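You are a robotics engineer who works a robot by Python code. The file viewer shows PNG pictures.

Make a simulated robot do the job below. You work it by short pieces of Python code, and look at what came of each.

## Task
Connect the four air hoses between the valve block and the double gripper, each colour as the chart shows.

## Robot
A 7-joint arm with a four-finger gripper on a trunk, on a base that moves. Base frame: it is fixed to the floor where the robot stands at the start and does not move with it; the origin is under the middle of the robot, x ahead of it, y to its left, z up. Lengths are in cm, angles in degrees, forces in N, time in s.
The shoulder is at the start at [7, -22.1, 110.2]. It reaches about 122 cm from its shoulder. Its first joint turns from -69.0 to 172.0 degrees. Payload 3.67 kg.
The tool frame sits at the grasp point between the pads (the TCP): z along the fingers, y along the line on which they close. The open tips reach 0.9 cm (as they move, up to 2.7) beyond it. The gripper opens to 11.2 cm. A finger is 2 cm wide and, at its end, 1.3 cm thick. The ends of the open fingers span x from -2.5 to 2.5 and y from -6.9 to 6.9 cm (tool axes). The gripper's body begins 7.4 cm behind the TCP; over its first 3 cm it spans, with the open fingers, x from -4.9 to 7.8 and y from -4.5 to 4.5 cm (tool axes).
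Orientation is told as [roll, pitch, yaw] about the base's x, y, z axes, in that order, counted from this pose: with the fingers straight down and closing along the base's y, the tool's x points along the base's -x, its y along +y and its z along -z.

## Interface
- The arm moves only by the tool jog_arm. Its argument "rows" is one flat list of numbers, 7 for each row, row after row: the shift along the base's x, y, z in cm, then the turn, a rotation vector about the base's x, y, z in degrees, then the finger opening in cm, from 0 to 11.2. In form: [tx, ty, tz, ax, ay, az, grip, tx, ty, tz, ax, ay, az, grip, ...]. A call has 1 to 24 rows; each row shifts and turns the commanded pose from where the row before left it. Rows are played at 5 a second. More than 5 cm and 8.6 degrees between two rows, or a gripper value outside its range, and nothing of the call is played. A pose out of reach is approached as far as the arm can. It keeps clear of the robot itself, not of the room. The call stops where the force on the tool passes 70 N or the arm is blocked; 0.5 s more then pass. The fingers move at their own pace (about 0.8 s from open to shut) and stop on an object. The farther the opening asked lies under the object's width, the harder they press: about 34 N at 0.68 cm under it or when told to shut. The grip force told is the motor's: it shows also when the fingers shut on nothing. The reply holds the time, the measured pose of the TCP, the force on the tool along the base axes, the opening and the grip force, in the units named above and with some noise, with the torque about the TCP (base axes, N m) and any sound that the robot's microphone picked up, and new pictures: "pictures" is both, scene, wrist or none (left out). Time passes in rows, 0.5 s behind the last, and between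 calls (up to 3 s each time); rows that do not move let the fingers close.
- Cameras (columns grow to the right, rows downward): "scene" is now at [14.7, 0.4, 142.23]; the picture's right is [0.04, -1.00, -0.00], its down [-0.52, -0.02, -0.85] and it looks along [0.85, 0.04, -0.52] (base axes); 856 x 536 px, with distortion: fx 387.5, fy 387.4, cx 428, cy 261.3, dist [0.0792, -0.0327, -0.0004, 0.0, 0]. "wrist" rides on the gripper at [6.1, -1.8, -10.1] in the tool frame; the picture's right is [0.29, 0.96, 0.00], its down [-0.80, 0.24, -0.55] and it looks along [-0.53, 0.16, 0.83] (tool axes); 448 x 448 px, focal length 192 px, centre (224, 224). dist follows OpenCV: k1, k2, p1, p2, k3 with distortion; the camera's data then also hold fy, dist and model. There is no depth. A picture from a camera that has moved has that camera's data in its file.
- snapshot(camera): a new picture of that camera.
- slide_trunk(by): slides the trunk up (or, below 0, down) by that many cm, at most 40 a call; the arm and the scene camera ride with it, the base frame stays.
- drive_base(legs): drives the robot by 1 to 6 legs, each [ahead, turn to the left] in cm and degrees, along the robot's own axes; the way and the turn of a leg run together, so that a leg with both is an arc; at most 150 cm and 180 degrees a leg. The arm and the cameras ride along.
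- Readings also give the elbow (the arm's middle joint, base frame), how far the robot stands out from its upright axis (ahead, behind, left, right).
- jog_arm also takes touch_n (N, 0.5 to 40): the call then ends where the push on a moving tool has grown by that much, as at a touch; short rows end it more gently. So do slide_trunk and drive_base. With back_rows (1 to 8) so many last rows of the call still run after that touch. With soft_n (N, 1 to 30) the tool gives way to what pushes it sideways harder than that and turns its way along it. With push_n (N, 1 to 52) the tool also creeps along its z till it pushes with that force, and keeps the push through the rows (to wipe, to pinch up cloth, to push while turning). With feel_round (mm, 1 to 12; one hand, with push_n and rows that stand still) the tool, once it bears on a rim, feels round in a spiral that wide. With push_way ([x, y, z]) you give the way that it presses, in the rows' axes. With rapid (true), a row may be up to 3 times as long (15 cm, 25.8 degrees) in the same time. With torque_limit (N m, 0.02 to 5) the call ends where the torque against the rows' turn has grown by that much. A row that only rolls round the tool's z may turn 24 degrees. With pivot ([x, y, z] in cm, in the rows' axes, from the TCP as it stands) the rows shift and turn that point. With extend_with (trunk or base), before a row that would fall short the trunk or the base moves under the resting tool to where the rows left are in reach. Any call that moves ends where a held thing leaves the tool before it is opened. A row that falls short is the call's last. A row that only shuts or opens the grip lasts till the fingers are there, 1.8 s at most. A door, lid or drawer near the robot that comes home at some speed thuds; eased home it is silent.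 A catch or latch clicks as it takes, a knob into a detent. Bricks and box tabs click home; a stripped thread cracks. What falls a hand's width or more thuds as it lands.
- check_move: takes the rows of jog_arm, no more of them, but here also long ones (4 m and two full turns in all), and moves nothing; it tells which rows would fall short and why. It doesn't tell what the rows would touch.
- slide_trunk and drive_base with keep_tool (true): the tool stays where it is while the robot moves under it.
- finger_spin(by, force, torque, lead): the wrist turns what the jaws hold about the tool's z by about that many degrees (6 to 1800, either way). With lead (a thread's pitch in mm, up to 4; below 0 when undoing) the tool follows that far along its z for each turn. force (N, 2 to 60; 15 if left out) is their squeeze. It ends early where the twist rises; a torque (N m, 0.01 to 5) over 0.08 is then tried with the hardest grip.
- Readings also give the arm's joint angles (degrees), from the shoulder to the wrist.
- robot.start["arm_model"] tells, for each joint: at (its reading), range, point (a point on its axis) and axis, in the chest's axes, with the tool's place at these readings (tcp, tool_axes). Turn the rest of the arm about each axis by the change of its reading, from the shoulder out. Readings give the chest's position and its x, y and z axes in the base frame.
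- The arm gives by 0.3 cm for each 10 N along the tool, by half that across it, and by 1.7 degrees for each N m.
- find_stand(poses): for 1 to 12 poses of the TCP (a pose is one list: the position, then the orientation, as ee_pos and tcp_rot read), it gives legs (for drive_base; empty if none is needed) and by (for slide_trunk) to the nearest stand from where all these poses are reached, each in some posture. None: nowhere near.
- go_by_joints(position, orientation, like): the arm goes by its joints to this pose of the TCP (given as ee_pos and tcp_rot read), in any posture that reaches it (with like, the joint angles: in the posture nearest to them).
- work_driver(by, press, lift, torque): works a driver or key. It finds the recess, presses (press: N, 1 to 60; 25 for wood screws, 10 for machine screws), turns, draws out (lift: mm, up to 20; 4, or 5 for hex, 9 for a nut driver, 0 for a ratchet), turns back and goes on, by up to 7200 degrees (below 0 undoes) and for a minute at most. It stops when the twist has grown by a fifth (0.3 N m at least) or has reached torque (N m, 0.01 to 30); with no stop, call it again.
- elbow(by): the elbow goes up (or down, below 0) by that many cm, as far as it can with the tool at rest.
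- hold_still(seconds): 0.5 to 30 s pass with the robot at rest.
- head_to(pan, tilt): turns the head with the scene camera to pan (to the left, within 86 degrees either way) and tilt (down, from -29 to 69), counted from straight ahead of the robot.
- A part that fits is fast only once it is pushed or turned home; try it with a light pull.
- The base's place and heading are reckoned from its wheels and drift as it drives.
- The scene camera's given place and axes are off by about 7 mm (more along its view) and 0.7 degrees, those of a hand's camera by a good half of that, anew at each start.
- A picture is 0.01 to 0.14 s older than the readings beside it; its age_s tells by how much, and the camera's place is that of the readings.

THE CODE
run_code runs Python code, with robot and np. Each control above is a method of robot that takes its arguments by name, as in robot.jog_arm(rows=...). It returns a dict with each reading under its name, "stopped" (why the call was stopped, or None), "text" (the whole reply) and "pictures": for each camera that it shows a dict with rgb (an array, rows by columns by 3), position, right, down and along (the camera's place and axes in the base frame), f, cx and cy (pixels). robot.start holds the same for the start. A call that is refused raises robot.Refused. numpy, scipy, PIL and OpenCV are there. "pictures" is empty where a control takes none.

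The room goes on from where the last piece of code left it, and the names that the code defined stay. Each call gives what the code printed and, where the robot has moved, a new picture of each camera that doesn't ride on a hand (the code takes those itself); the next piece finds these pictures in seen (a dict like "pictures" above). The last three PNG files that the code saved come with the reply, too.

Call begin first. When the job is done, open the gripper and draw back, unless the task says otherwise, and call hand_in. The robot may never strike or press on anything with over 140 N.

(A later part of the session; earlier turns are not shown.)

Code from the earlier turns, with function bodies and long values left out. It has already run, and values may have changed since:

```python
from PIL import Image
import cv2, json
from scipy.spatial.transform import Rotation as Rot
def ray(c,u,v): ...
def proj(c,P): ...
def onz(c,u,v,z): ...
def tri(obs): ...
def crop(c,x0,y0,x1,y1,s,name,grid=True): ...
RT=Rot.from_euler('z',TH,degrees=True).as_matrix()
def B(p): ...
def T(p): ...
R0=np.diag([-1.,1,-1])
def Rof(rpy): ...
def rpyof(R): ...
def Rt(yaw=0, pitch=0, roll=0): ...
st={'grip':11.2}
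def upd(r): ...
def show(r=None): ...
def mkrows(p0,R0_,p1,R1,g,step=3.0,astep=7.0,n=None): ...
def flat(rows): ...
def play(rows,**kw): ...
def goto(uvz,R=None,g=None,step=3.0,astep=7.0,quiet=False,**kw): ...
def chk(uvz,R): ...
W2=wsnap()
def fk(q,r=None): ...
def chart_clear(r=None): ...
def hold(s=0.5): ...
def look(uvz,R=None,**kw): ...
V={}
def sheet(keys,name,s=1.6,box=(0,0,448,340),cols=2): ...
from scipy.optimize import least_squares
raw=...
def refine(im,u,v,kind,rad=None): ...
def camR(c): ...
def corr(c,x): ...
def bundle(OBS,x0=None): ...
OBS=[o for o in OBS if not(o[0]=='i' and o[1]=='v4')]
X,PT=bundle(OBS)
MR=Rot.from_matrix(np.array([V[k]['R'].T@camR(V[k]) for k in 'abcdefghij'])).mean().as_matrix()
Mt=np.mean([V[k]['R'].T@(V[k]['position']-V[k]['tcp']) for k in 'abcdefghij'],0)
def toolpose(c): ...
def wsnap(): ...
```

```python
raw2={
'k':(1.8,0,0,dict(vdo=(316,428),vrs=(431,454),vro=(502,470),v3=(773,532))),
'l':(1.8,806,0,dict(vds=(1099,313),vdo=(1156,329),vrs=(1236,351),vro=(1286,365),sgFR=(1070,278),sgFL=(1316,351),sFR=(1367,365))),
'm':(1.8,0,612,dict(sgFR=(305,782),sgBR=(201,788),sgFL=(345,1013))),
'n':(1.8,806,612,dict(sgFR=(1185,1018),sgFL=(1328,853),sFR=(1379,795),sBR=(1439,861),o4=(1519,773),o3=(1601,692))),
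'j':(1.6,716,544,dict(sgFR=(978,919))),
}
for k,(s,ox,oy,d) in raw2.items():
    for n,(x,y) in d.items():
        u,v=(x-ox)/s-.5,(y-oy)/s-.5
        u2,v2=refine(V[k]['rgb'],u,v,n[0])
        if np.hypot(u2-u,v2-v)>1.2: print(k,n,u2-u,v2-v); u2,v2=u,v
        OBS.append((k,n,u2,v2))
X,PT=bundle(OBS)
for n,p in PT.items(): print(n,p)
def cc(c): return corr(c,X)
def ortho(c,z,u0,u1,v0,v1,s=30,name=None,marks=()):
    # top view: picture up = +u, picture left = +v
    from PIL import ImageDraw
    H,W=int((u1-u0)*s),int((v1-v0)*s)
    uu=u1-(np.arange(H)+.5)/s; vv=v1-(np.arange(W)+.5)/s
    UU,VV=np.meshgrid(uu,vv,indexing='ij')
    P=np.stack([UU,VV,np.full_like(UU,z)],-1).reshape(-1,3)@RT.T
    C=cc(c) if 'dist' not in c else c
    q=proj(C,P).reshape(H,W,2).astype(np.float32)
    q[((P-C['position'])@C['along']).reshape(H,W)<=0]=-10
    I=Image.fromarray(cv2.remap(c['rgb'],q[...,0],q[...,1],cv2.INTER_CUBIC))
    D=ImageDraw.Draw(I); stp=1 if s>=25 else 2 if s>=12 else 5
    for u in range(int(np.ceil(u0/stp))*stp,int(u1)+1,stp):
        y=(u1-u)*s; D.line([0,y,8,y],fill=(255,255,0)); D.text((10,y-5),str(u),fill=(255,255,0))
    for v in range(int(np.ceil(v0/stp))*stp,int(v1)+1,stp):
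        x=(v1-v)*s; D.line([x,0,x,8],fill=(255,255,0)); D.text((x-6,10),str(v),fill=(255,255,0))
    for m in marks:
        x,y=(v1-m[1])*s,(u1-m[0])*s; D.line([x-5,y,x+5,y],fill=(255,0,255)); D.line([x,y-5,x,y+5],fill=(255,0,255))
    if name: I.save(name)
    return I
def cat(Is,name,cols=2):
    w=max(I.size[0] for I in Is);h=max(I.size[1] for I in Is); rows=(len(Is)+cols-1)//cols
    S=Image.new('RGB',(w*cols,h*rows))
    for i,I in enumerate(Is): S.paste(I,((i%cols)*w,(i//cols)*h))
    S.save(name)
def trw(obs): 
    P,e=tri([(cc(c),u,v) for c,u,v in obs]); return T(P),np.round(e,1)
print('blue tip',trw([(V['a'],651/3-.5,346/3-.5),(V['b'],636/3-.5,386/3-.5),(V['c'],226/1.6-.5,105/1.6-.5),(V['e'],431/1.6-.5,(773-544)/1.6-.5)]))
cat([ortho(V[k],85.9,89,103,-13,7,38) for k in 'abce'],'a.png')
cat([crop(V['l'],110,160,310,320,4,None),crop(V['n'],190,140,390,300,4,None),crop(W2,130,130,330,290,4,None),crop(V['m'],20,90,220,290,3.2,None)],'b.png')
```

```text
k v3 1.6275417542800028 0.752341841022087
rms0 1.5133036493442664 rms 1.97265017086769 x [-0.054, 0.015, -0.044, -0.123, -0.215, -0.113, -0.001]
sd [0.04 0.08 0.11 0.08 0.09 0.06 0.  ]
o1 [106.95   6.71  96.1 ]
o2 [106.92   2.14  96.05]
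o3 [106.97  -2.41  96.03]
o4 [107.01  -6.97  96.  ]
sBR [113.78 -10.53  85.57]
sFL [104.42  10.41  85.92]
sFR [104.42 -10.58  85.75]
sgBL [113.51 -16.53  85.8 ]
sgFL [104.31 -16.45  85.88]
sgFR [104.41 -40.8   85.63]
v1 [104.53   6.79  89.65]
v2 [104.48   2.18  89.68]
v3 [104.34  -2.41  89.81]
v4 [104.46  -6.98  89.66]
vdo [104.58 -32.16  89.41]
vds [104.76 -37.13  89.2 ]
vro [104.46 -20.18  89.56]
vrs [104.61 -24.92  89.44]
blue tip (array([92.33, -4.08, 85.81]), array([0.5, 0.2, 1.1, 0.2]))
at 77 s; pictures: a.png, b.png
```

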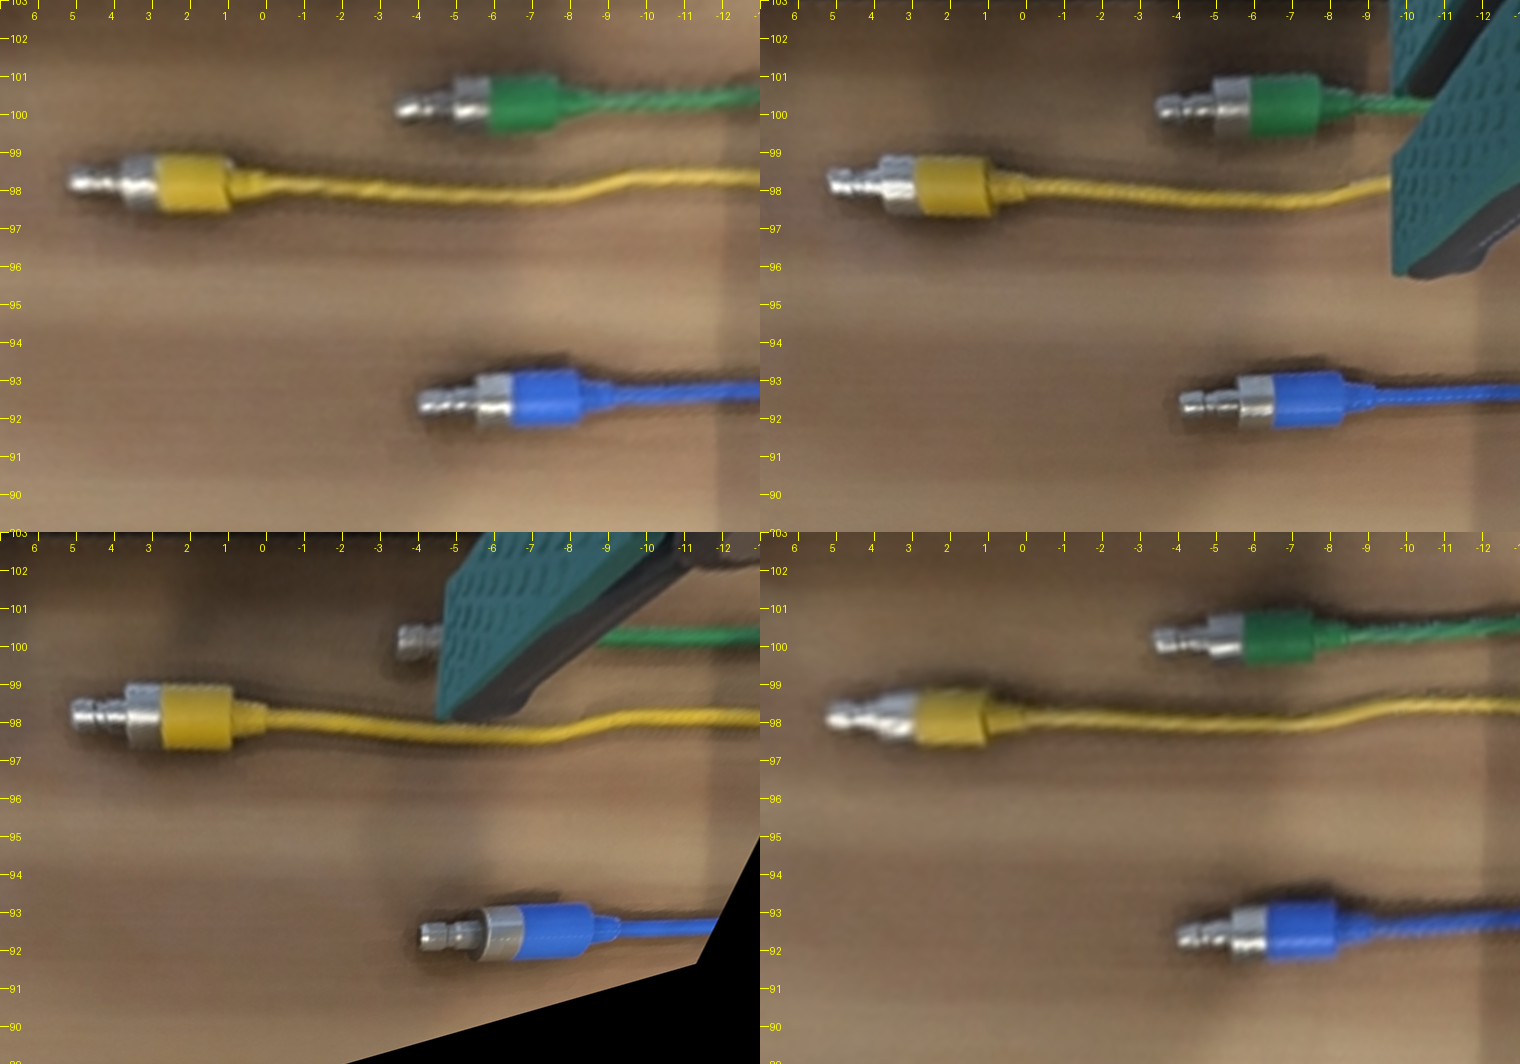

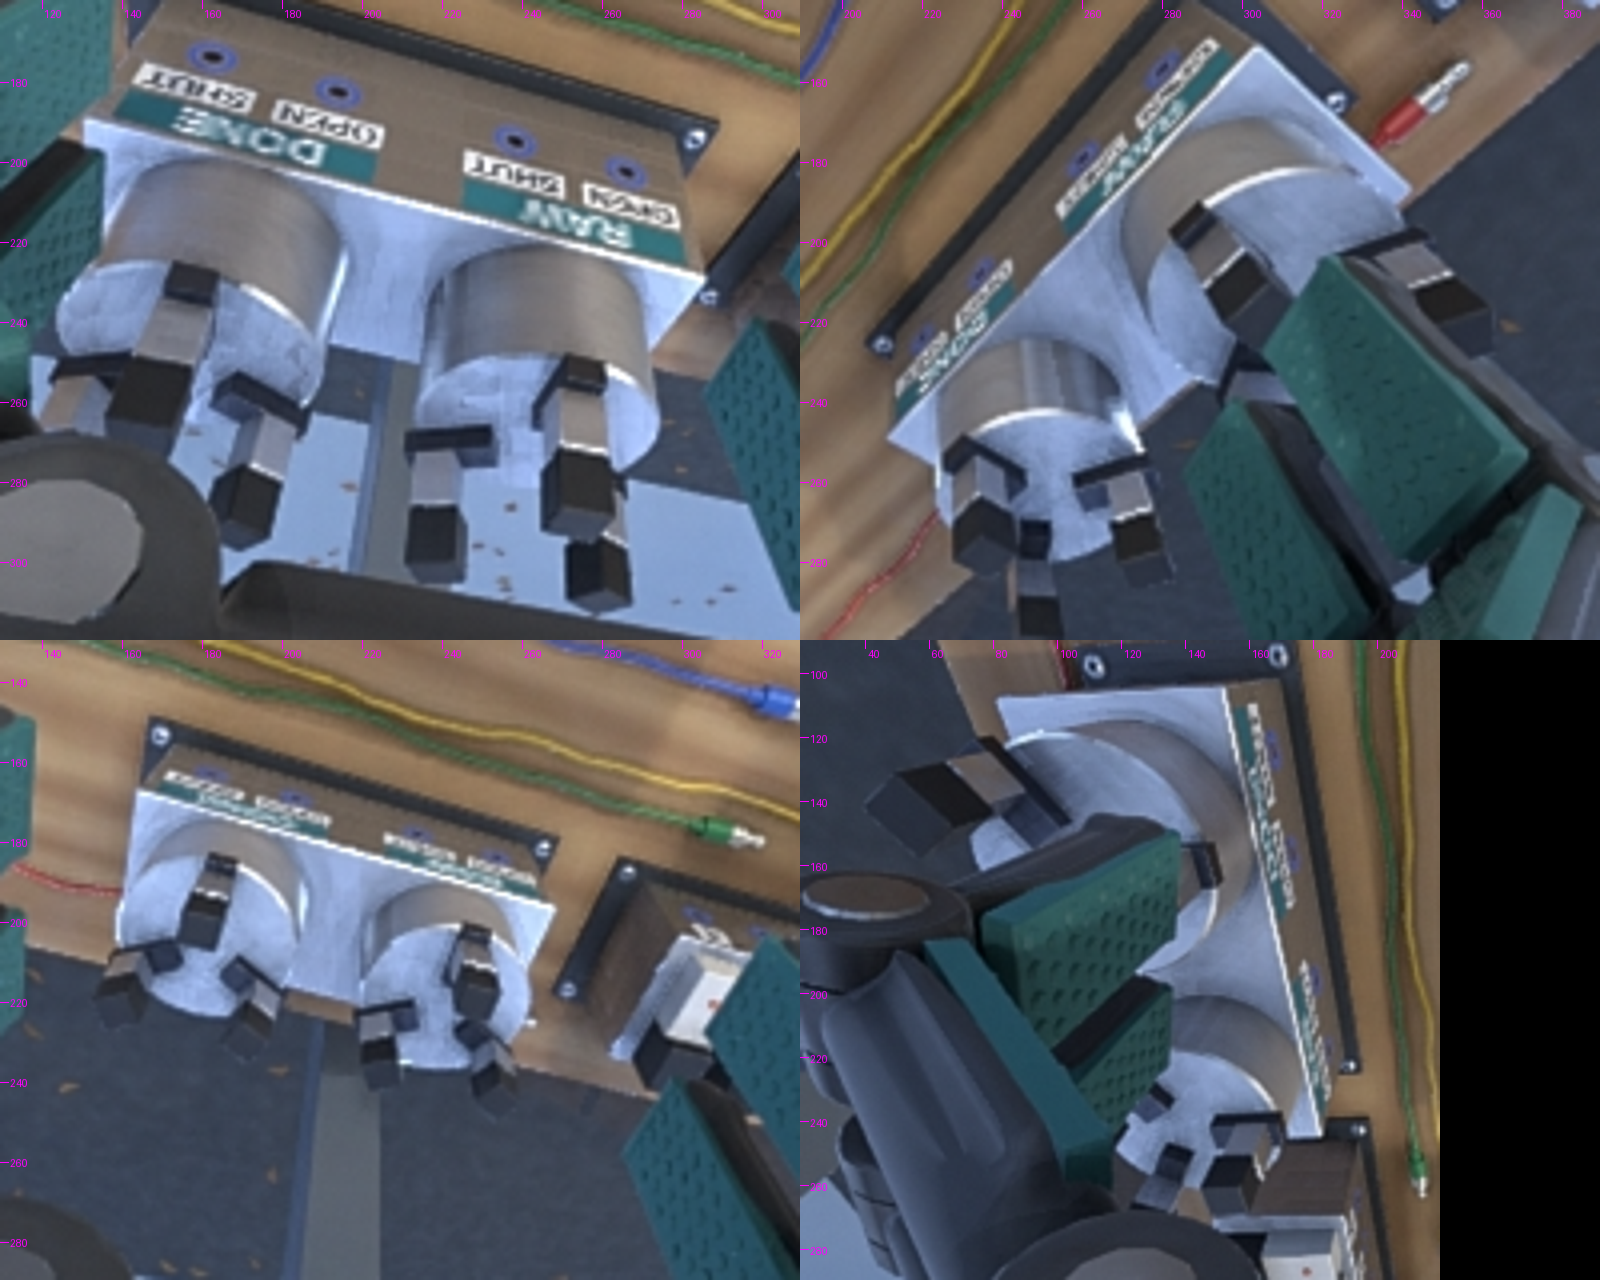

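```python
OBS=[o for o in OBS if not(o[0]=='k' and o[1]=='v3')]
X,PT=bundle(OBS)
for n,p in PT.items(): print(n,p)
for k,n,u,v in OBS:
    if n in PT:
        e=proj(cc(V[k]),B(PT[n]))[0]-[u,v]
        if np.linalg.norm(e)>0.9: print(k,n,e)
L=lambda x,y:(V['l'],110+x/4-.5,160+y/4-.5); N=lambda x,y:(V['n'],190+(x-800)/4-.5,140+y/4-.5); Ww=lambda x,y:(W2,130+x/4-.5,130+(y-640)/4-.5)
print('jaw top',trw([L(140,432),N(985,555),Ww(200,935)]))
print('slider',trw([L(193,297),N(958,448),Ww(222,863)]))
print('raw jaw top',trw([L(578,522),Ww(477,1005)]))
print('block corner L',trw([L(703,275),N(1256,47),Ww(555,908)]))
print('block corner R',trw([L(84,120),N(888,438),Ww(136,792)]))
```

```text
rms0 0.8295614044813828 rms 0.40566608230660245 x [-0.07, 0.027, -0.101, -0.18, -0.188, -0.095, -0.002]
sd [0.04 0.08 0.11 0.08 0.09 0.06 0.  ]
o1 [106.97   6.72  96.14]
o2 [106.95   2.15  96.09]
o3 [106.96  -2.41  96.11]
o4 [107.    -6.97  96.08]
sBR [113.76 -10.53  85.67]
sFL [104.42  10.42  85.97]
sFR [104.42 -10.58  85.83]
sgBL [113.46 -16.52  85.92]
sgFL [104.31 -16.45  85.95]
sgFR [104.4  -40.81  85.7 ]
v1 [104.55   6.8   89.71]
v2 [104.49   2.18  89.73]
v3 [104.47  -2.42  89.73]
v4 [104.45  -6.99  89.74]
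vdo [104.57 -32.17  89.47]
vds [104.74 -37.14  89.27]
vro [104.45 -20.18  89.63]
vrs [104.59 -24.93  89.51]
a o4 [ 0.78 -0.75]
a o3 [ 0.26 -1.1 ]
a o2 [ 0.03 -1.41]
a o1 [-0.04 -1.28]
f sgFL [-1.22  0.58]
f sgBL [-1.29 -0.  ]
g o2 [1.07 0.2 ]
g o4 [ 0.81 -0.4 ]
h sFR [-0.56  1.13]
h sgFL [-1.14  0.42]
jaw top (array([105.8 , -34.65, 104.49]), array([0.3, 0.3, 0.5]))
slider (array([104.43, -34.45, 100.57]), array([2.4, 1.9, 1.3]))
raw jaw top (array([105.78, -22.67, 104.61]), array([0.1, 0.1]))
block corner L (array([104.6 , -17.53,  94.52]), array([0.4, 0.4, 0.4]))
block corner R (array([104.61, -39.82,  94.59]), array([0.6, 0.2, 0.5]))
at 77 s; pictures: none, as the robot has not moved
```

```python
goto([92,-15,128],Rt(0),g=1.4,step=4)
goto([72,3,146],Rt(90),step=4)
hold()
c=wsnap(); V['closed']=c
r=robot.head_to(pan=0,tilt=22); S3=r['pictures']['scene']
crop(S3,300,100,560,420,3.5,'a.png'); crop(c,100,80,340,320,4,'b.png')
for p in [(0,0,0),(-2.5,-.7,2.7),(2.5,-.7,2.7),(-4.9,0,-7.4),(-4.9,0,-10.4)]:
    print(p,proj(S3,c['tcp']+c['R']@np.array(p)))
print(st['r']['gripper_width'])
```

```text
t 79.8 uvz [ 92.07 -15.03 128.05] rpy [ 0.2 -0.1  0.1] F [-0.51 -0.8  -0.1 ] Tq [0.02 0.01 0.  ] w 1.46 g 0.0 stop None q [141.6, 33.7, 37.1, 113.6, -55.0, -61.4, 50.4] elb [ 62.2  -46.36 170.96] {}
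t 83.6 uvz [ 71.91   3.13 146.07] rpy [-0.4  0.  90.1] F [0.34 0.53 0.8 ] Tq [ 0.04 -0.01 -0.02] w 1.46 g 0.0 stop None q [144.6, 30.7, 71.6, 122.6, -44.3, -78.4, -11.2] elb [ 60.27 -43.13 175.66] {}
(0, 0, 0) [[421.19 381.17]]
(-2.5, -0.7, 2.7) [[397.17 398.06]]
(2.5, -0.7, 2.7) [[445.48 397.92]]
(-4.9, 0, -7.4) [[367.91 316.26]]
(-4.9, 0, -10.4) [[366.09 287.07]]
1.46
at 85 s; pictures: scene, a.png, b.png
```

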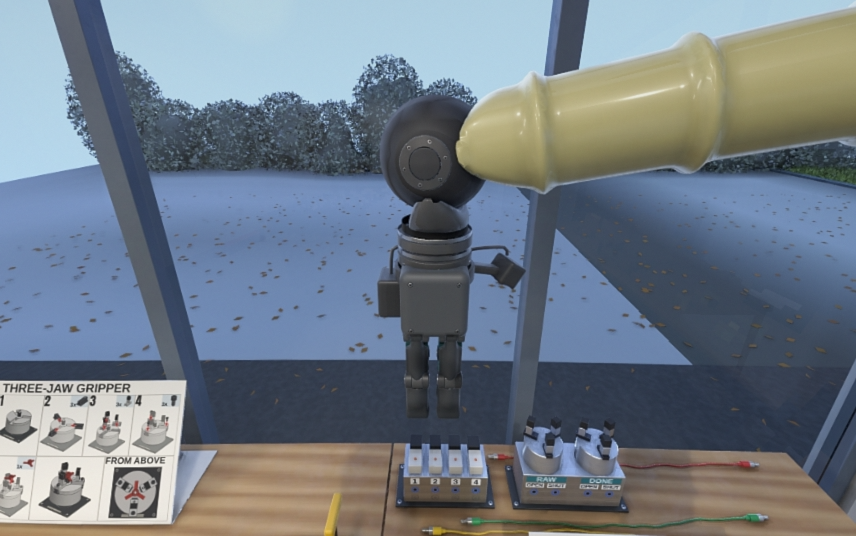

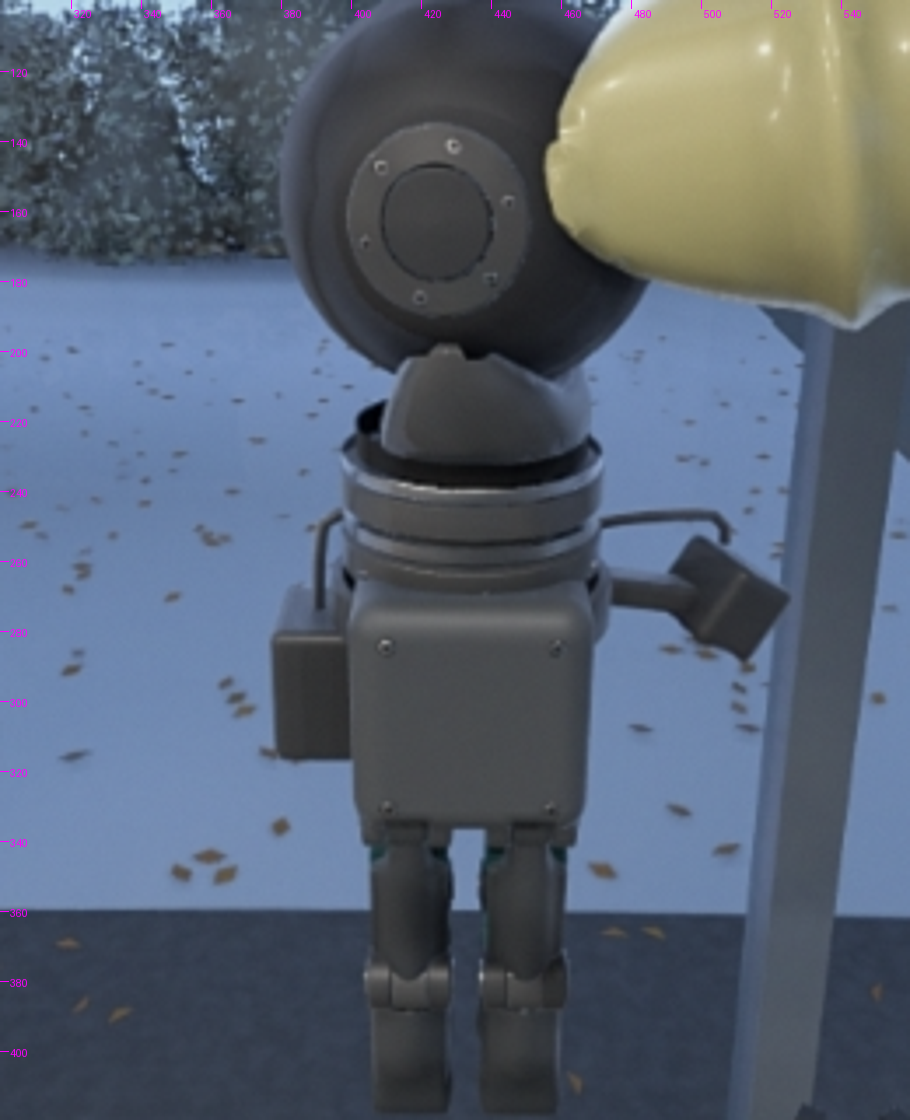

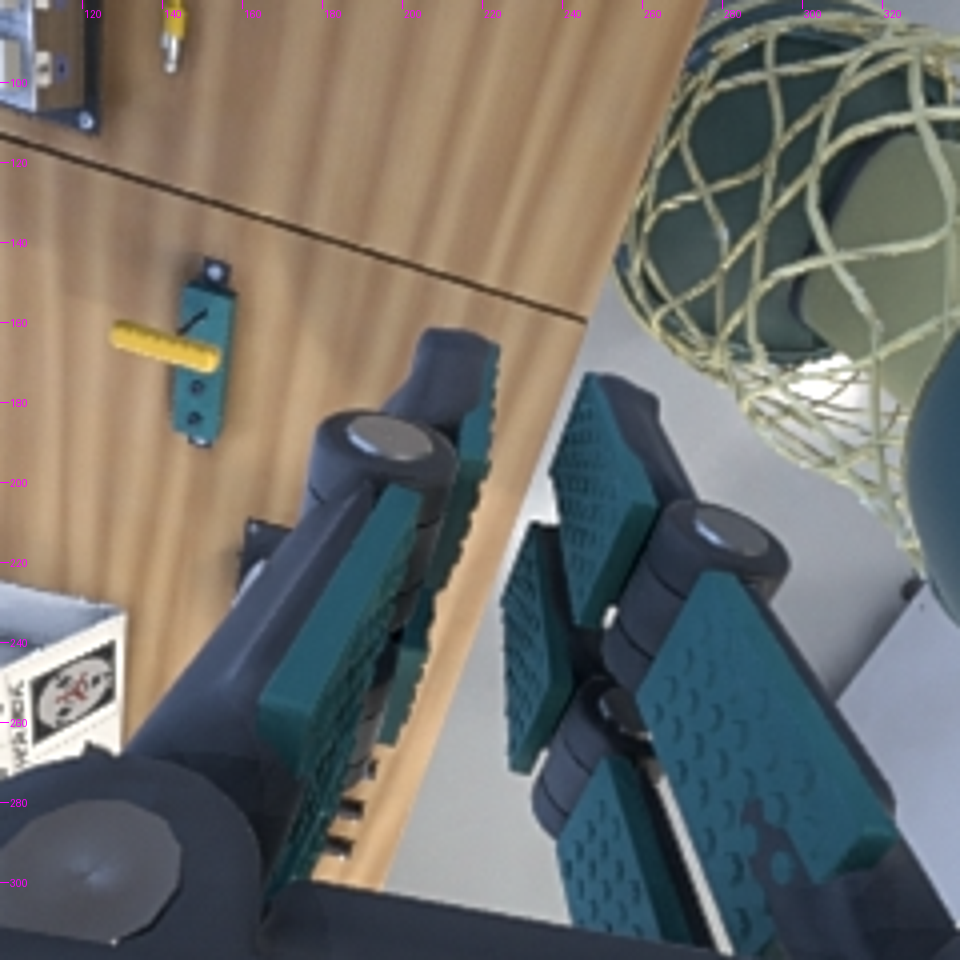

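```python
def toolray(c,u,v):
    o,d=ray(cc(c),u,v); return c['R'].T@(o-c['tcp']),c['R'].T@d
def tool_on(c,u,v,ax,val):
    o,d=toolray(c,u,v); return o+d*(val-o[ax])/d[ax]
def tproj(c,P): return proj(cc(c),np.atleast_2d(P)@c['R'].T+c['tcp'])
c=V['closed']
f=lambda x,y:(100+x/4-.5,80+y/4-.5)
for n,p,y in [('+y rear tip',(588,373),.73),('+y rear tip front corner',(550,468),.73),('+y front tip rear',(530,524),.73),('+y front tip front',(500,600),.73),('-y rear tip',(498,345),-.73)]:
    print(n,tool_on(c,*f(*p),1,y))
c=V['b']; f=lambda x,y:(x/3-.5,y/3-.5)
for n,p,y in [('+y rear tip',(966,613),5.58),('+y rtf',(920,683),5.58),('+y ftr',(893,720),5.58),('+y ftf',(859,775),5.58),('-y rear tip',(416,450),-5.58),('-y rtf',(413,547),-5.58),('-y ftr',(408,595),-5.58),('-y ftf',(408,672),-5.58)]:
    print(n,tool_on(c,*f(*p),1,y))
goto([72,3,146],Rt(175),step=4);hold(); c=wsnap()
S4=robot.snapshot(camera='scene')['pictures']['scene']
crop(S4,320,180,560,440,4,'a.png')
```

```text
+y rear tip [2.61 0.73 1.98]
+y rear tip front corner [0.75 0.73 2.16]
+y front tip rear [-0.4   0.73  2.08]
+y front tip front [-2.3   0.73  2.22]
-y rear tip [ 2.39 -0.73  2.75]
+y rear tip [2.66 5.58 0.24]
+y rtf [0.82 5.58 0.23]
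+y ftr [-0.35  5.58  0.3 ]
+y ftf [-2.13  5.58  0.23]
-y rear tip [ 2.58 -5.58  0.52]
-y rtf [ 0.61 -5.58  0.64]
-y ftr [-0.43 -5.58  0.5 ]
-y ftf [-2.63 -5.58  0.75]
t 89.1 uvz [ 71.86   2.95 145.88] rpy [  0.1   0.2 174.9] F [-0.24  0.68  0.1 ] Tq [ 0.   -0.03  0.  ] w 1.46 g 0.1 stop None q [128.8, 33.3, 88.4, 122.9, -52.2, -89.3, -86.2] elb [ 67.81 -44.79 166.41] {}
at 90 s; pictures: scene, a.png
```

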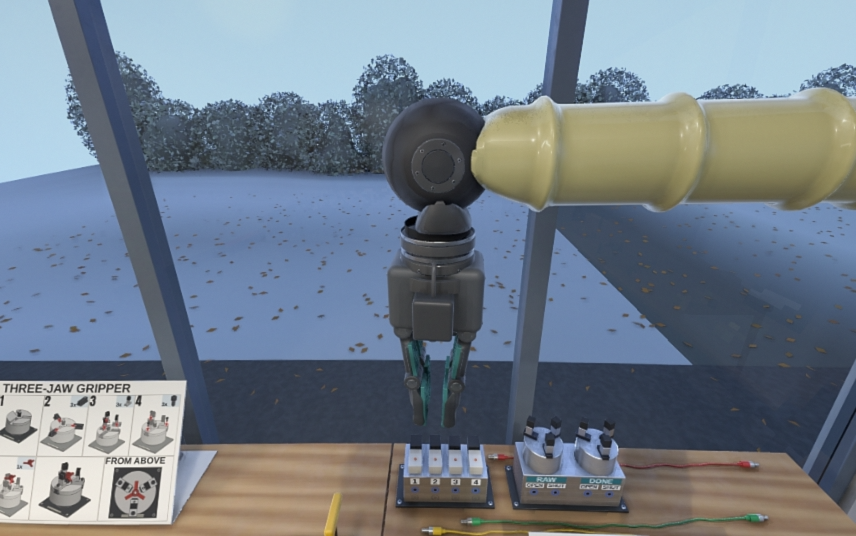

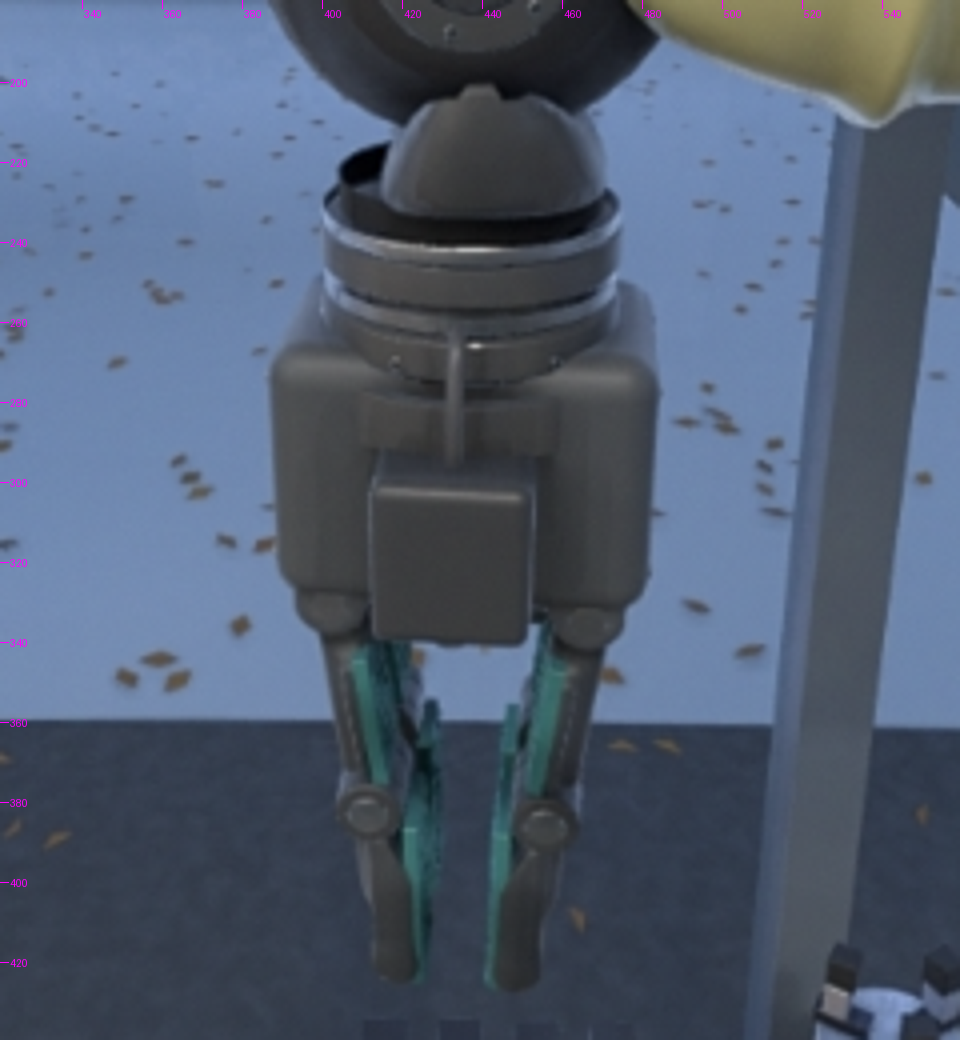

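```python
robot.head_to(pan=-15,tilt=52)
goto([85,5,130],Rt(90),step=4,astep=8)
goto([92.5,1.5,100],Rt(90),step=4); print(chart_clear())
def sync():
    c=wsnap(); return c
def rel(d,n=1,g=None,**kw):
    if g is not None: st['grip']=g
    d=B(d)/n
    return upd(robot.jog_arm(rows=flat([list(d)+[0,0,0,st['grip']]]*n),**kw))
sync(); goto([92.5,1.5,89.2],Rt(90),step=2); print(chart_clear())
for g in (1.4,3.0):
    rel([0,0,0],2,g=g)
    r=rel([0,0,-2.0],20,touch_n=2.0); show(); r=hold(); show(); c=sync(); print(g,T(c['tcp']),r['force'])
    rel([0,0,1.2],2)
print(r['text'])
```

```text
t 93.7 uvz [ 85.06   4.88 130.09] rpy [-0.1  0.3 90. ] F [-0.27 -0.24  0.  ] Tq [ 0.    0.   -0.03] w 1.46 g 0.1 stop None q [128.0, 25.5, 64.2, 115.4, -61.2, -70.8, -13.3] elb [ 71.39 -38.69 166.55] {}
t 95.7 uvz [92.58  1.39 99.81] rpy [ 0.2 -0.1 90. ] F [ 0.9  -0.12 -0.2 ] Tq [0.04 0.01 0.02] w 1.46 g 0.0 stop None q [106.9, 21.3, 49.9, 106.9, -82.3, -53.7, -13.1] elb [ 80.37 -36.04 150.04] {}
18.6
t 97.4 uvz [92.43  1.41 89.21] rpy [ 0.1 -0.1 90. ] F [-0.1   0.02  0.3 ] Tq [ 0.02  0.   -0.01] w 1.46 g 0.1 stop None q [98.3, 18.1, 46.5, 101.3, -89.3, -48.4, -10.6] elb [ 82.65 -33.57 143.31] {}
13.7
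t 102.0 uvz [92.57  1.5  87.66] rpy [ 0.1  0.  90.1] F [-0.    0.82  1.4 ] Tq [-0.02 -0.04  0.  ] w 1.46 g 0.0 stop stopped in row 18: the force on the tool changed by as much as was asked; the commanded pose now lies on the row's line, as far along as the tool got q [97.4, 17.5, 45.7, 100.4, -89.9, -47.4, -10.4] elb [ 82.63 -32.64 142.48] {}
t 102.5 uvz [92.58  1.49 87.66] rpy [ 0.2  0.  90.1] F [0.05 0.19 0.8 ] Tq [ 0.01  0.02 -0.02] w 1.46 g 0.1 stop None q [97.4, 17.5, 45.7, 100.4, -89.9, -47.4, -10.4] elb [ 82.63 -32.64 142.48] {}
1.4 [92.47  1.52 87.62] [0.0, 0.2, 0.8]
t 107.3 uvz [92.45  1.55 87.7 ] rpy [ 0.2  0.  90.1] F [0.  0.  0.9] Tq [ 0.03 -0.05  0.02] w 3.05 g 0.1 stop stopped in row 14: the force on the tool changed by as much as was asked; the commanded pose now lies on the row's line, as far along as the tool got q [97.7, 17.2, 45.2, 100.4, -89.5, -46.9, -10.4] elb [ 82.47 -32.48 142.64] {}
t 107.8 uvz [92.46  1.54 87.7 ] rpy [ 0.2  0.  90.1] F [-0.68  0.17  0.4 ] Tq [-0.   -0.01  0.04] w 3.05 g 0.1 stop None q [97.7, 17.2, 45.2, 100.4, -89.5, -46.9, -10.4] elb [ 82.47 -32.48 142.64] {}
3.0 [92.47  1.54 87.67] [-0.7, 0.0, 0.4]
clock: 107.8
ee_pos: [89.38, 23.71, 87.7]
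tcp_rot: [0.2, 0.0, 104.0]
force: [-0.7, 0.0, 0.4]
mean force: [-0.22, 0.19, 0.75]
ft_torque: [0.0, -0.01, 0.04]
gripper_width: 3.05
grasp_force: 0.1
joint angles: [97.7, 17.2, 45.2, 100.4, -89.5, -46.9, -10.4]
elbow: [87.86, -11.72, 142.64]
trunk travel left (down, up): [-83.2, 0.8]
robot x, y, heading: [24.08, 8.9, 13.7]
stands out: [72.3, 28.0, 30.0, 44.0]
chest position: [24.16, 8.92, 138.42]
chest axes: [[0.972, 0.2351, -0.0002], [-0.2351, 0.972, 0.0002], [0.0002, -0.0002, 1.0]]
head pan, tilt: [-15.0, 51.9]
at 109 s; pictures: scene
```

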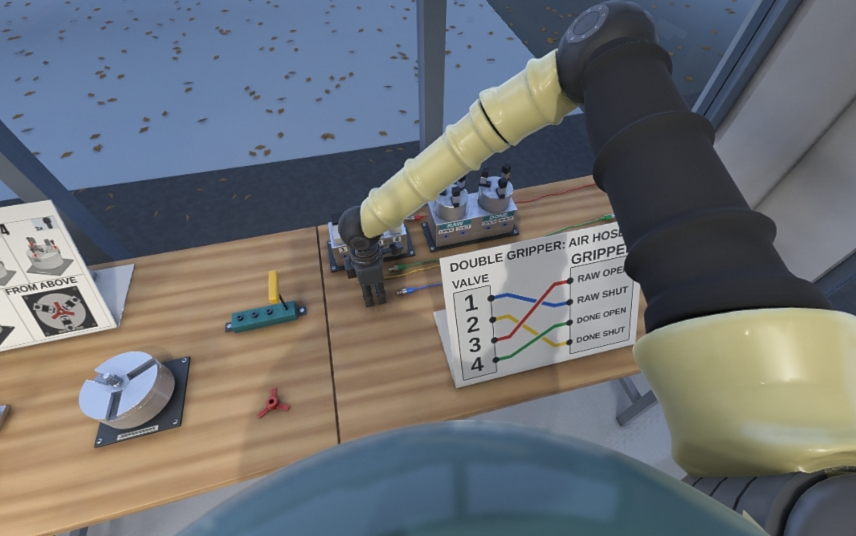

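```python
ZP=85.85
def pose():
    Rr=RT.T@st['R']; return T(st['p']),rpyof(Rr)
def fine(uvz,R,g=None,it=2,tol=0.04,**kw):
    for i in range(it):
        c=sync()
        e=np.linalg.norm(B(uvz)-st['p']); a=np.linalg.norm(Rot.from_matrix(R@st['R'].T).as_rotvec(degrees=True))
        if e<tol and a<0.2 and g is None: break
        goto(uvz,R,g=g,quiet=True,**kw); g=None
    c=sync(); print('at',*pose(),'F',T(st['r']['force']),'w',st['r']['gripper_width'],'clear',chart_clear(),'q7',st['r']['joint angles'][6]); return c
XT=5.4
def grasp_pose(tip,yaw,lean=3,roll=0,xt=None):
    xt=xt or XT
    d=np.array([np.cos(np.radians(yaw)),np.sin(np.radians(yaw)),0])
    R=RT@Rot.from_euler('z',yaw,degrees=True).as_matrix()@Rot.from_euler('x',roll,degrees=True).as_matrix()@Rot.from_euler('y',-lean,degrees=True).as_matrix()@R0
    h=87.72+2.5*np.sin(np.radians(lean))+2.4*abs(np.sin(np.radians(roll)))-ZP
    zt=(RT.T@R)[:,2]
    p=np.array([tip[0],tip[1],ZP])-xt*d-zt*h/(-zt[2])
    return p,R
goto([92.5,1.5,92],Rt(90),g=3.0,quiet=True)
gp,gR=grasp_pose([92.38,-4.08],92.2); print(gp)
c=fine(gp+[0,0,3],gR)
cat([ortho(c,ZP,88,97,-14,-1,50,marks=[(92.38,-4.08),gp]),crop(c,140,120,320,300,3.6,None)],'a.png')
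```

```text
[92.59 -9.58 87.85]
at [92.66 -9.6  90.65] [-0.37 -2.93 92.52] F [-0.17 -0.27  0.7 ] w 3.05 clear 11.7 q7 -21.1
at 111 s; pictures: scene, a.png
```

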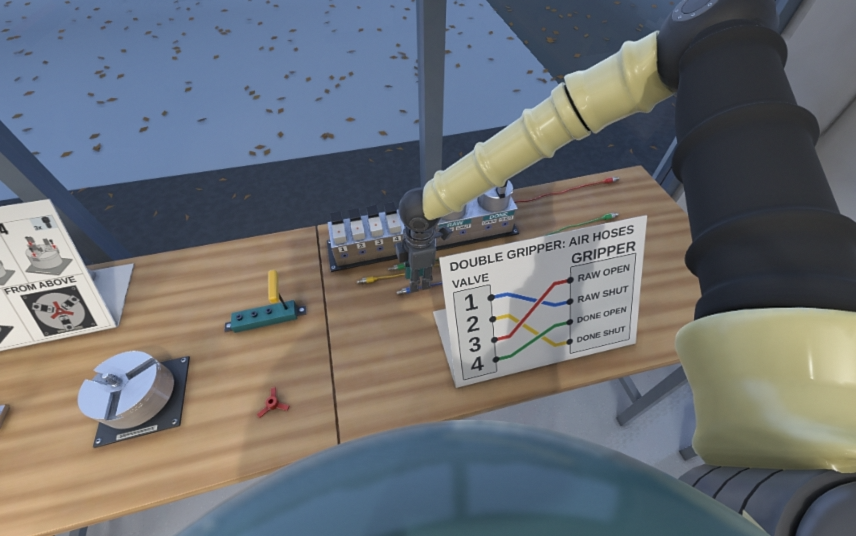

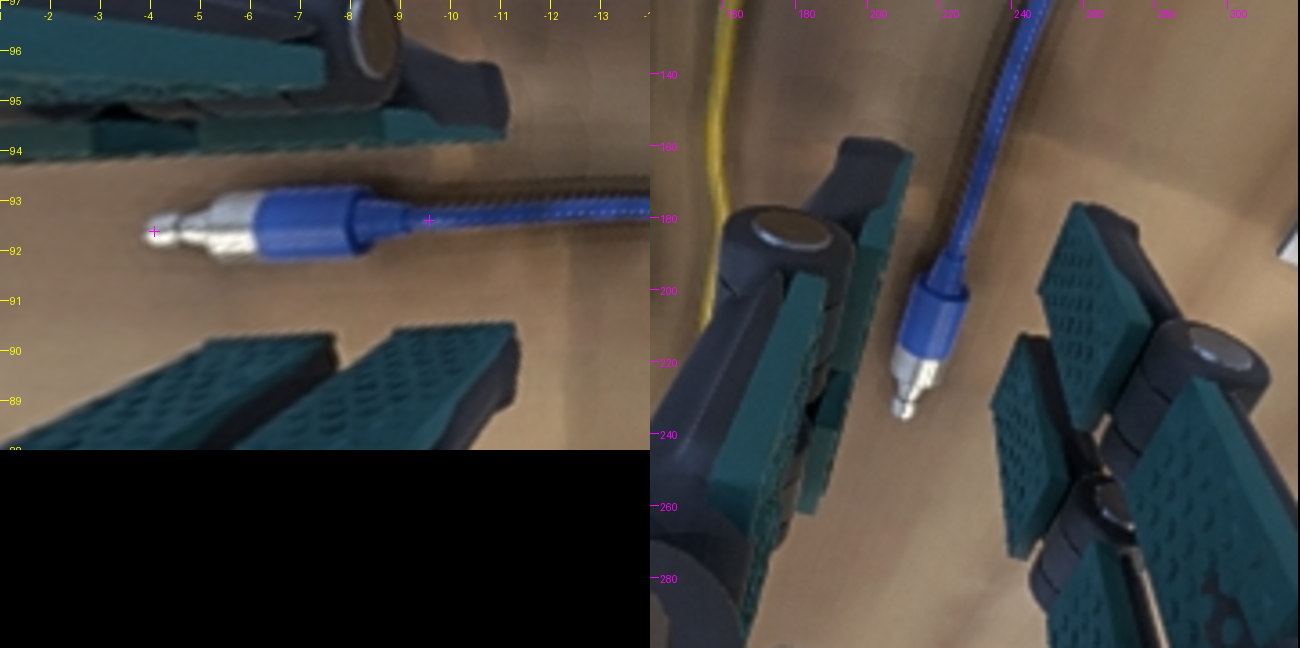

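```python
for i in range(3):
    hold(); sync(); print(*pose())
for i in range(3):
    goto(gp+[0,0,1.5],gR,quiet=True); sync(); print(*pose()); hold(); sync(); print('  ',*pose(), st['r']['chest position'])
```

```text
[92.66 -9.62 90.66] [-0.38 -2.94 92.52]
[92.66 -9.62 90.67] [-0.39 -2.94 92.52]
[92.66 -9.62 90.67] [-0.39 -2.94 92.52]
[92.55 -9.47 89.52] [ 0.28 -2.67 91.94]
   [92.62 -9.45 89.47] [ 0.23 -2.63 91.91] [24.05, 8.9, 137.96]
[92.43 -9.67 89.3 ] [ 0.12 -3.15 92.45]
   [92.44 -9.65 89.3 ] [ 0.12 -3.16 92.43] [24.05, 8.89, 137.96]
[92.64 -9.6  89.46] [ 0.06 -3.12 91.87]
   [92.66 -9.63 89.43] [ 0.06 -3.12 91.9 ] [24.05, 8.91, 137.96]
at 116 s; pictures: scene
```

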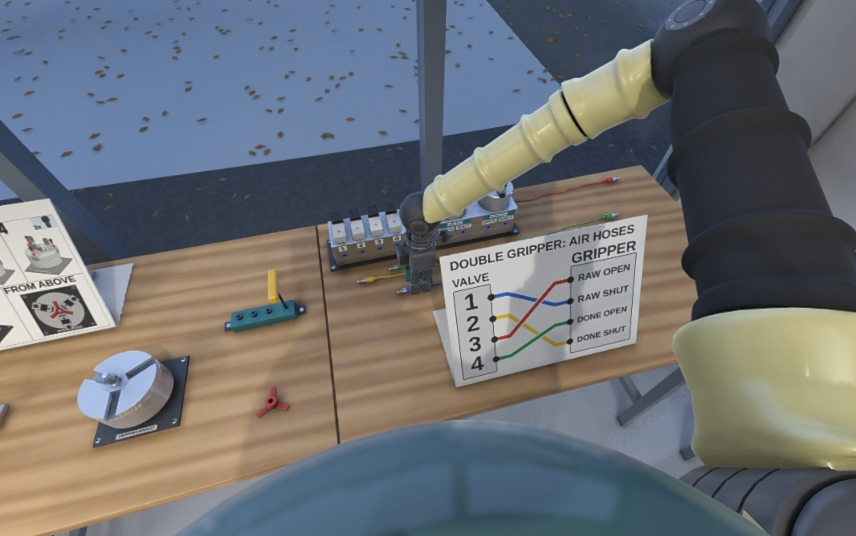

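```python
def blob(c):
    im=c['rgb'].astype(float)[200:260,195:235]
    a=np.clip(im[...,2]-im[...,0]-30,0,40)*(im[...,2]>im[...,1]+25)
    yy,xx=np.mgrid[200:260,195:235]; return (a*xx).sum()/a.sum(),(a*yy).sum()/a.sum()
def ecc(c0,c1):
    g=lambda c:cv2.GaussianBlur(cv2.cvtColor(c['rgb'],cv2.COLOR_RGB2GRAY).astype(np.float32),(0,0),1)
    M=np.eye(2,3,dtype=np.float32); a,b=g(c0)[10:130,120:330],g(c1)[10:130,120:330]
    cv2.findTransformECC(a,b,M,cv2.MOTION_TRANSLATION,(3,100,1e-5),None,1); return M[:,2]
c0=sync(); Pw=onz(cc(c0),225,70,85.3)
for d in [(0,0,0),(.3,0,0),(-.3,0,0),(0,0,.3),(0,0,-.3),(0,.3,0),(0,-.3,0),(.05,0,0),(-.05,0,0)]:
    r=rel(d); hold(); c=sync(); print(d,*pose(),'ee',T(r['ee_pos']),'img',ecc(c0,c),'pred',proj(cc(c),Pw)[0]-[225,70])
```

```text
(0, 0, 0) [92.67 -9.63 89.43] [ 0.06 -3.12 91.9 ] ee [92.68 -9.66 89.47] img [ 0.   -0.02] pred [0.15 0.12]
(0.3, 0, 0) [92.99 -9.61 89.38] [ 0.18 -3.16 92.  ] ee [92.95 -9.83 89.38] img [5.84 3.32] pred [5.67 1.88]
(-0.3, 0, 0) [92.69 -9.55 89.43] [ 0.16 -3.25 91.96] ee [92.6  -9.67 89.45] img [0.75 0.95] pred [ 1.  -1.7]
(0, 0, 0.3) [92.68 -9.65 89.65] [ 0.08 -3.14 92.01] ee [92.62 -9.74 89.68] img [ 1.43 -3.14] pred [0.46 0.66]
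(0, 0, -0.3) [92.72 -9.61 89.32] [ 0.12 -3.14 91.89] ee [92.66 -9.61 89.24] img [0.66 0.77] pred [ 0.93 -0.13]
(0, 0.3, 0) [92.54 -9.26 89.36] [ 0.1  -3.12 91.92] ee [92.68 -9.3  89.38] img [ 0.26 -1.61] pred [ 0.13 -8.9 ]
(0, -0.3, 0) [92.71 -9.65 89.46] [ 0.19 -3.13 91.95] ee [92.61 -9.65 89.37] img [0.92 0.59] pred [0.68 0.71]
(0.05, 0, 0) [92.71 -9.64 89.46] [ 0.19 -3.13 91.95] ee [92.62 -9.64 89.37] img [0.92 0.71] pred [0.76 0.52]
(-0.05, 0, 0) [92.71 -9.64 89.46] [ 0.19 -3.13 91.95] ee [92.62 -9.64 89.37] img [0.93 0.59] pred [0.75 0.52]
at 125 s; pictures: scene
```

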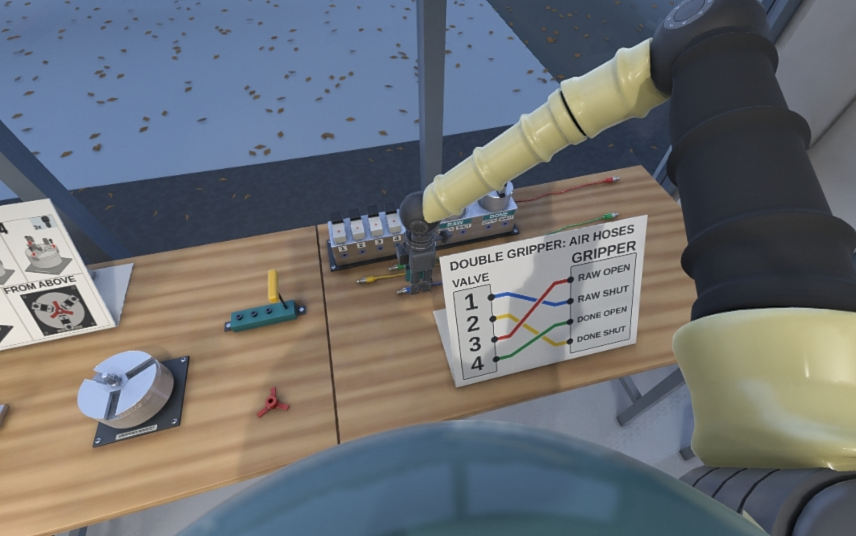

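```python
def fine(uvz,R,g=None,it=1,tol=0.08,**kw):
    sync(); goto(uvz,R,g=g,quiet=True,**kw)
    for i in range(it):
        c=sync()
        e=B(uvz)-st['p']; rv=Rot.from_matrix(R@st['R'].T).as_rotvec(degrees=True)
        if np.linalg.norm(e)<tol and np.linalg.norm(rv)<0.4: break
        upd(robot.jog_arm(rows=flat([list(0.6*e)+list(0.6*rv)+[st['grip']]])))
    c=sync(); print('at',*pose(),'F',T(st['r']['force']),'w',st['r']['gripper_width'],'clear',chart_clear(),'q7',st['r']['joint angles'][6]); return c
def down_to(gp,gR):
    sync(); r=goto(gp,gR,step=0.25,touch_n=3.0,quiet=True)
    if r['stopped']: rel([0,0,0.08])
    c=sync(); print('down',*pose(),'F',T(st['r']['force'])); return c
def close(g=0.0):
    rel([0,0,0],1,g=g); r=hold(); c=sync(); print('closed',*pose(),'w',r['gripper_width'],'g',r['grasp_force'],'F',T(r['mean force']),'Tq',T(r['ft_torque'])); return c
c1=down_to(gp,gR)
c2=close()
rel([0,0,2.0],4); hold(); c3=sync(); show()
box=(185,175,265,275)
cat([crop(c,*box,6,None) for c in (c1,c2,c3)],'a.png',cols=3)
```

```text
STOP stopped in row 7: the force on the tool changed by as much as was asked; the commanded pose now lies on the row's line, as far along as the tool got
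down [92.57 -9.58 87.85] [-0.3  -3.05 92.44] F [-0.44 -0.51 -0.4 ]
closed [92.44 -9.42 87.92] [-0.24 -3.02 92.36] w 1.41 g 33.9 F [-0.42  0.    0.01] Tq [ 0.02 -0.    0.  ]
t 130.4 uvz [92.57 -9.7  89.93] rpy [-0.1 -2.9 92.3] F [ 0.46 -1.04  0.  ] Tq [-0.06  0.   -0.01] w 1.41 g 33.7 stop None q [101.4, 29.2, 41.6, 105.7, -90.0, -43.5, -20.9] elb [ 78.36 -42.38 145.26] {}
at 130 s; pictures: scene, a.png
```

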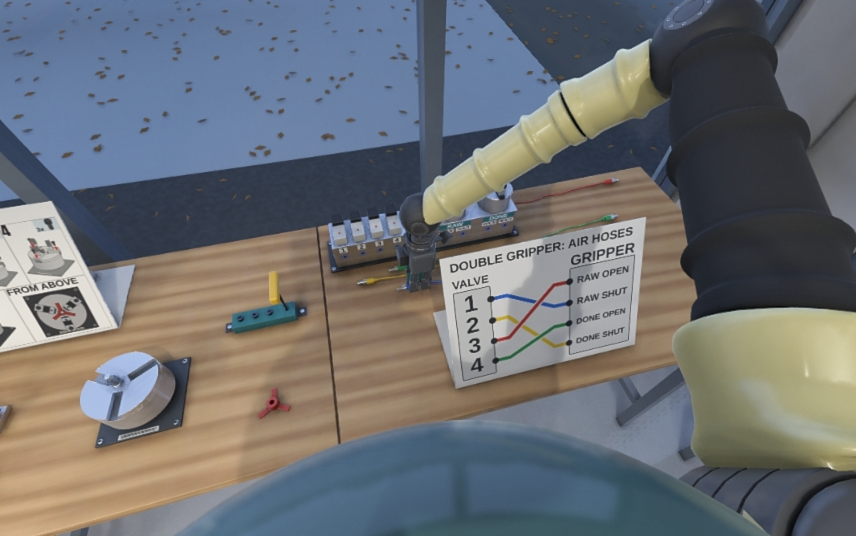

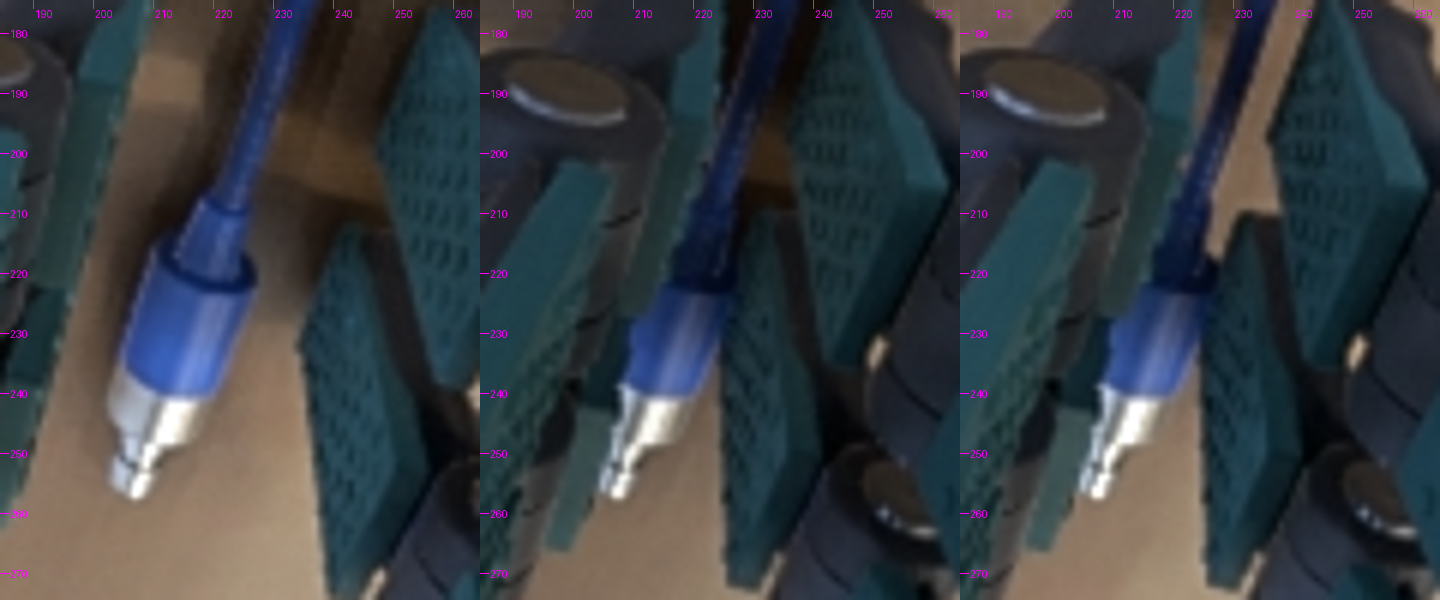

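```python
from PIL import ImageDraw
PORT={k:PT[k].copy() for k in ['v1','v2','v3','v4']}
for k,v in dict(vro=-20.18,vrs=-24.9,vdo=-32.15,vds=-37.05).items(): PORT[k]=np.array([104.45,v,89.62])
H={}
def set_held(tipw,cs):
    p=np.mean([c['tcp'] for c in cs],0); R=Rot.from_matrix([c['R'] for c in cs]).mean().as_matrix()
    t=R.T@(B(tipw)-p); print('tip in tool (before centring)',t); t[1]=0
    up=R.T@np.array([0,0,1.]); a=np.array([-1,0,0.])
    a=np.array([up[2],0,-up[0]]); a/=np.linalg.norm(a)
    H['tip'],H['ax']=t,a; print('axis',a)
set_held([92.38,-4.08,ZP],[c1,c2])
def overlay(c,box=(175,195,255,295),s=7,port=None):
    I=crop(c,*box,s,None); D=ImageDraw.Draw(I)
    f=lambda q:[((x-box[0]+.5)*s,(y-box[1]+.5)*s) for x,y in q]
    a=H['ax']; e1=np.array([0,1,0.]); e2=np.cross(a,e1); th=np.linspace(0,2*np.pi,25)[:,None]
    for d,r_,col in [(0,.31,(255,0,0)),(1.5,.68,(255,128,0)),(2.4,.7,(255,255,0)),(4.2,.7,(255,255,0))]:
        D.line(f(tproj(c,H['tip']-a*d+r_*(np.cos(th)*e1+np.sin(th)*e2))),fill=col)
    if port is not None:
        for r_ in (.38,.85):
            P=(np.array(port)+r_*(np.cos(th)*[0,1,0]+np.sin(th)*[0,0,1]))@RT.T
            D.line(f(proj(cc(c),P)),fill=(0,255,0))
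    return I
def ins_pose(port,gap,roll=0,yaw=-0.3,extra=0):
    # tool pose with the plug's axis along +u and its tip `gap` before the port face
    a=H['ax']; lean=np.degrees(np.arctan2(a[2],-a[0]))+extra
    R=RT@Rot.from_euler('z',yaw,degrees=True).as_matrix()@Rot.from_euler('x',roll,degrees=True).as_matrix()@Rot.from_euler('y',-lean,degrees=True).as_matrix()@R0
    return np.array(port)-[gap,0,0]-T(R@H['tip']),R
def tipnow(): return T(st['p']+st['R']@H['tip'])
ip,iR=ins_pose(PORT['v1'],1.0); print(ip)
goto([92.5,-9.6,92.5],gR,quiet=True)
goto([93,6.8,92.5],iR,step=1.5,astep=6)
c4=fine(ip-[1.5,0,0],iR,step=1); print(tipnow())
c5=fine(ip,iR,step=0.5); print(tipnow())
cat([overlay(c3),overlay(c4,port=PORT['v1']),overlay(c5,port=PORT['v1'])],'a.png',cols=3)
crop(c5,0,0,448,330,2.5,'b.png')
```

```text
tip in tool (before centring) [-5.3  -0.09  2.32]
axis [-1.    0.    0.05]
[98.13  6.82 91.74]
t 134.8 uvz [93.07  6.69 92.5 ] rpy [-0.1 -2.9 -0.2] F [-0.19  0.05 -0.2 ] Tq [ 0.01 -0.02  0.03] w 1.41 g 34.5 stop None q [101.2, 12.9, 47.1, 101.1, -88.9, -48.5, 84.4] elb [ 83.33 -28.54 146.12] {}
at [96.6   6.93 91.86] [ 0.05 -3.33 -0.36] F [-0.99  0.14 -1.3 ] w 1.41 clear 18.7 q7 79.9
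[102.03   6.89  89.86]
at [98.13  6.77 91.69] [ 0.02 -2.7  -0.22] F [-0.24  0.27  0.1 ] w 1.41 clear 19.2 q7 77.0
[103.53   6.75  89.62]
at 138 s; pictures: scene, a.png, b.png
```

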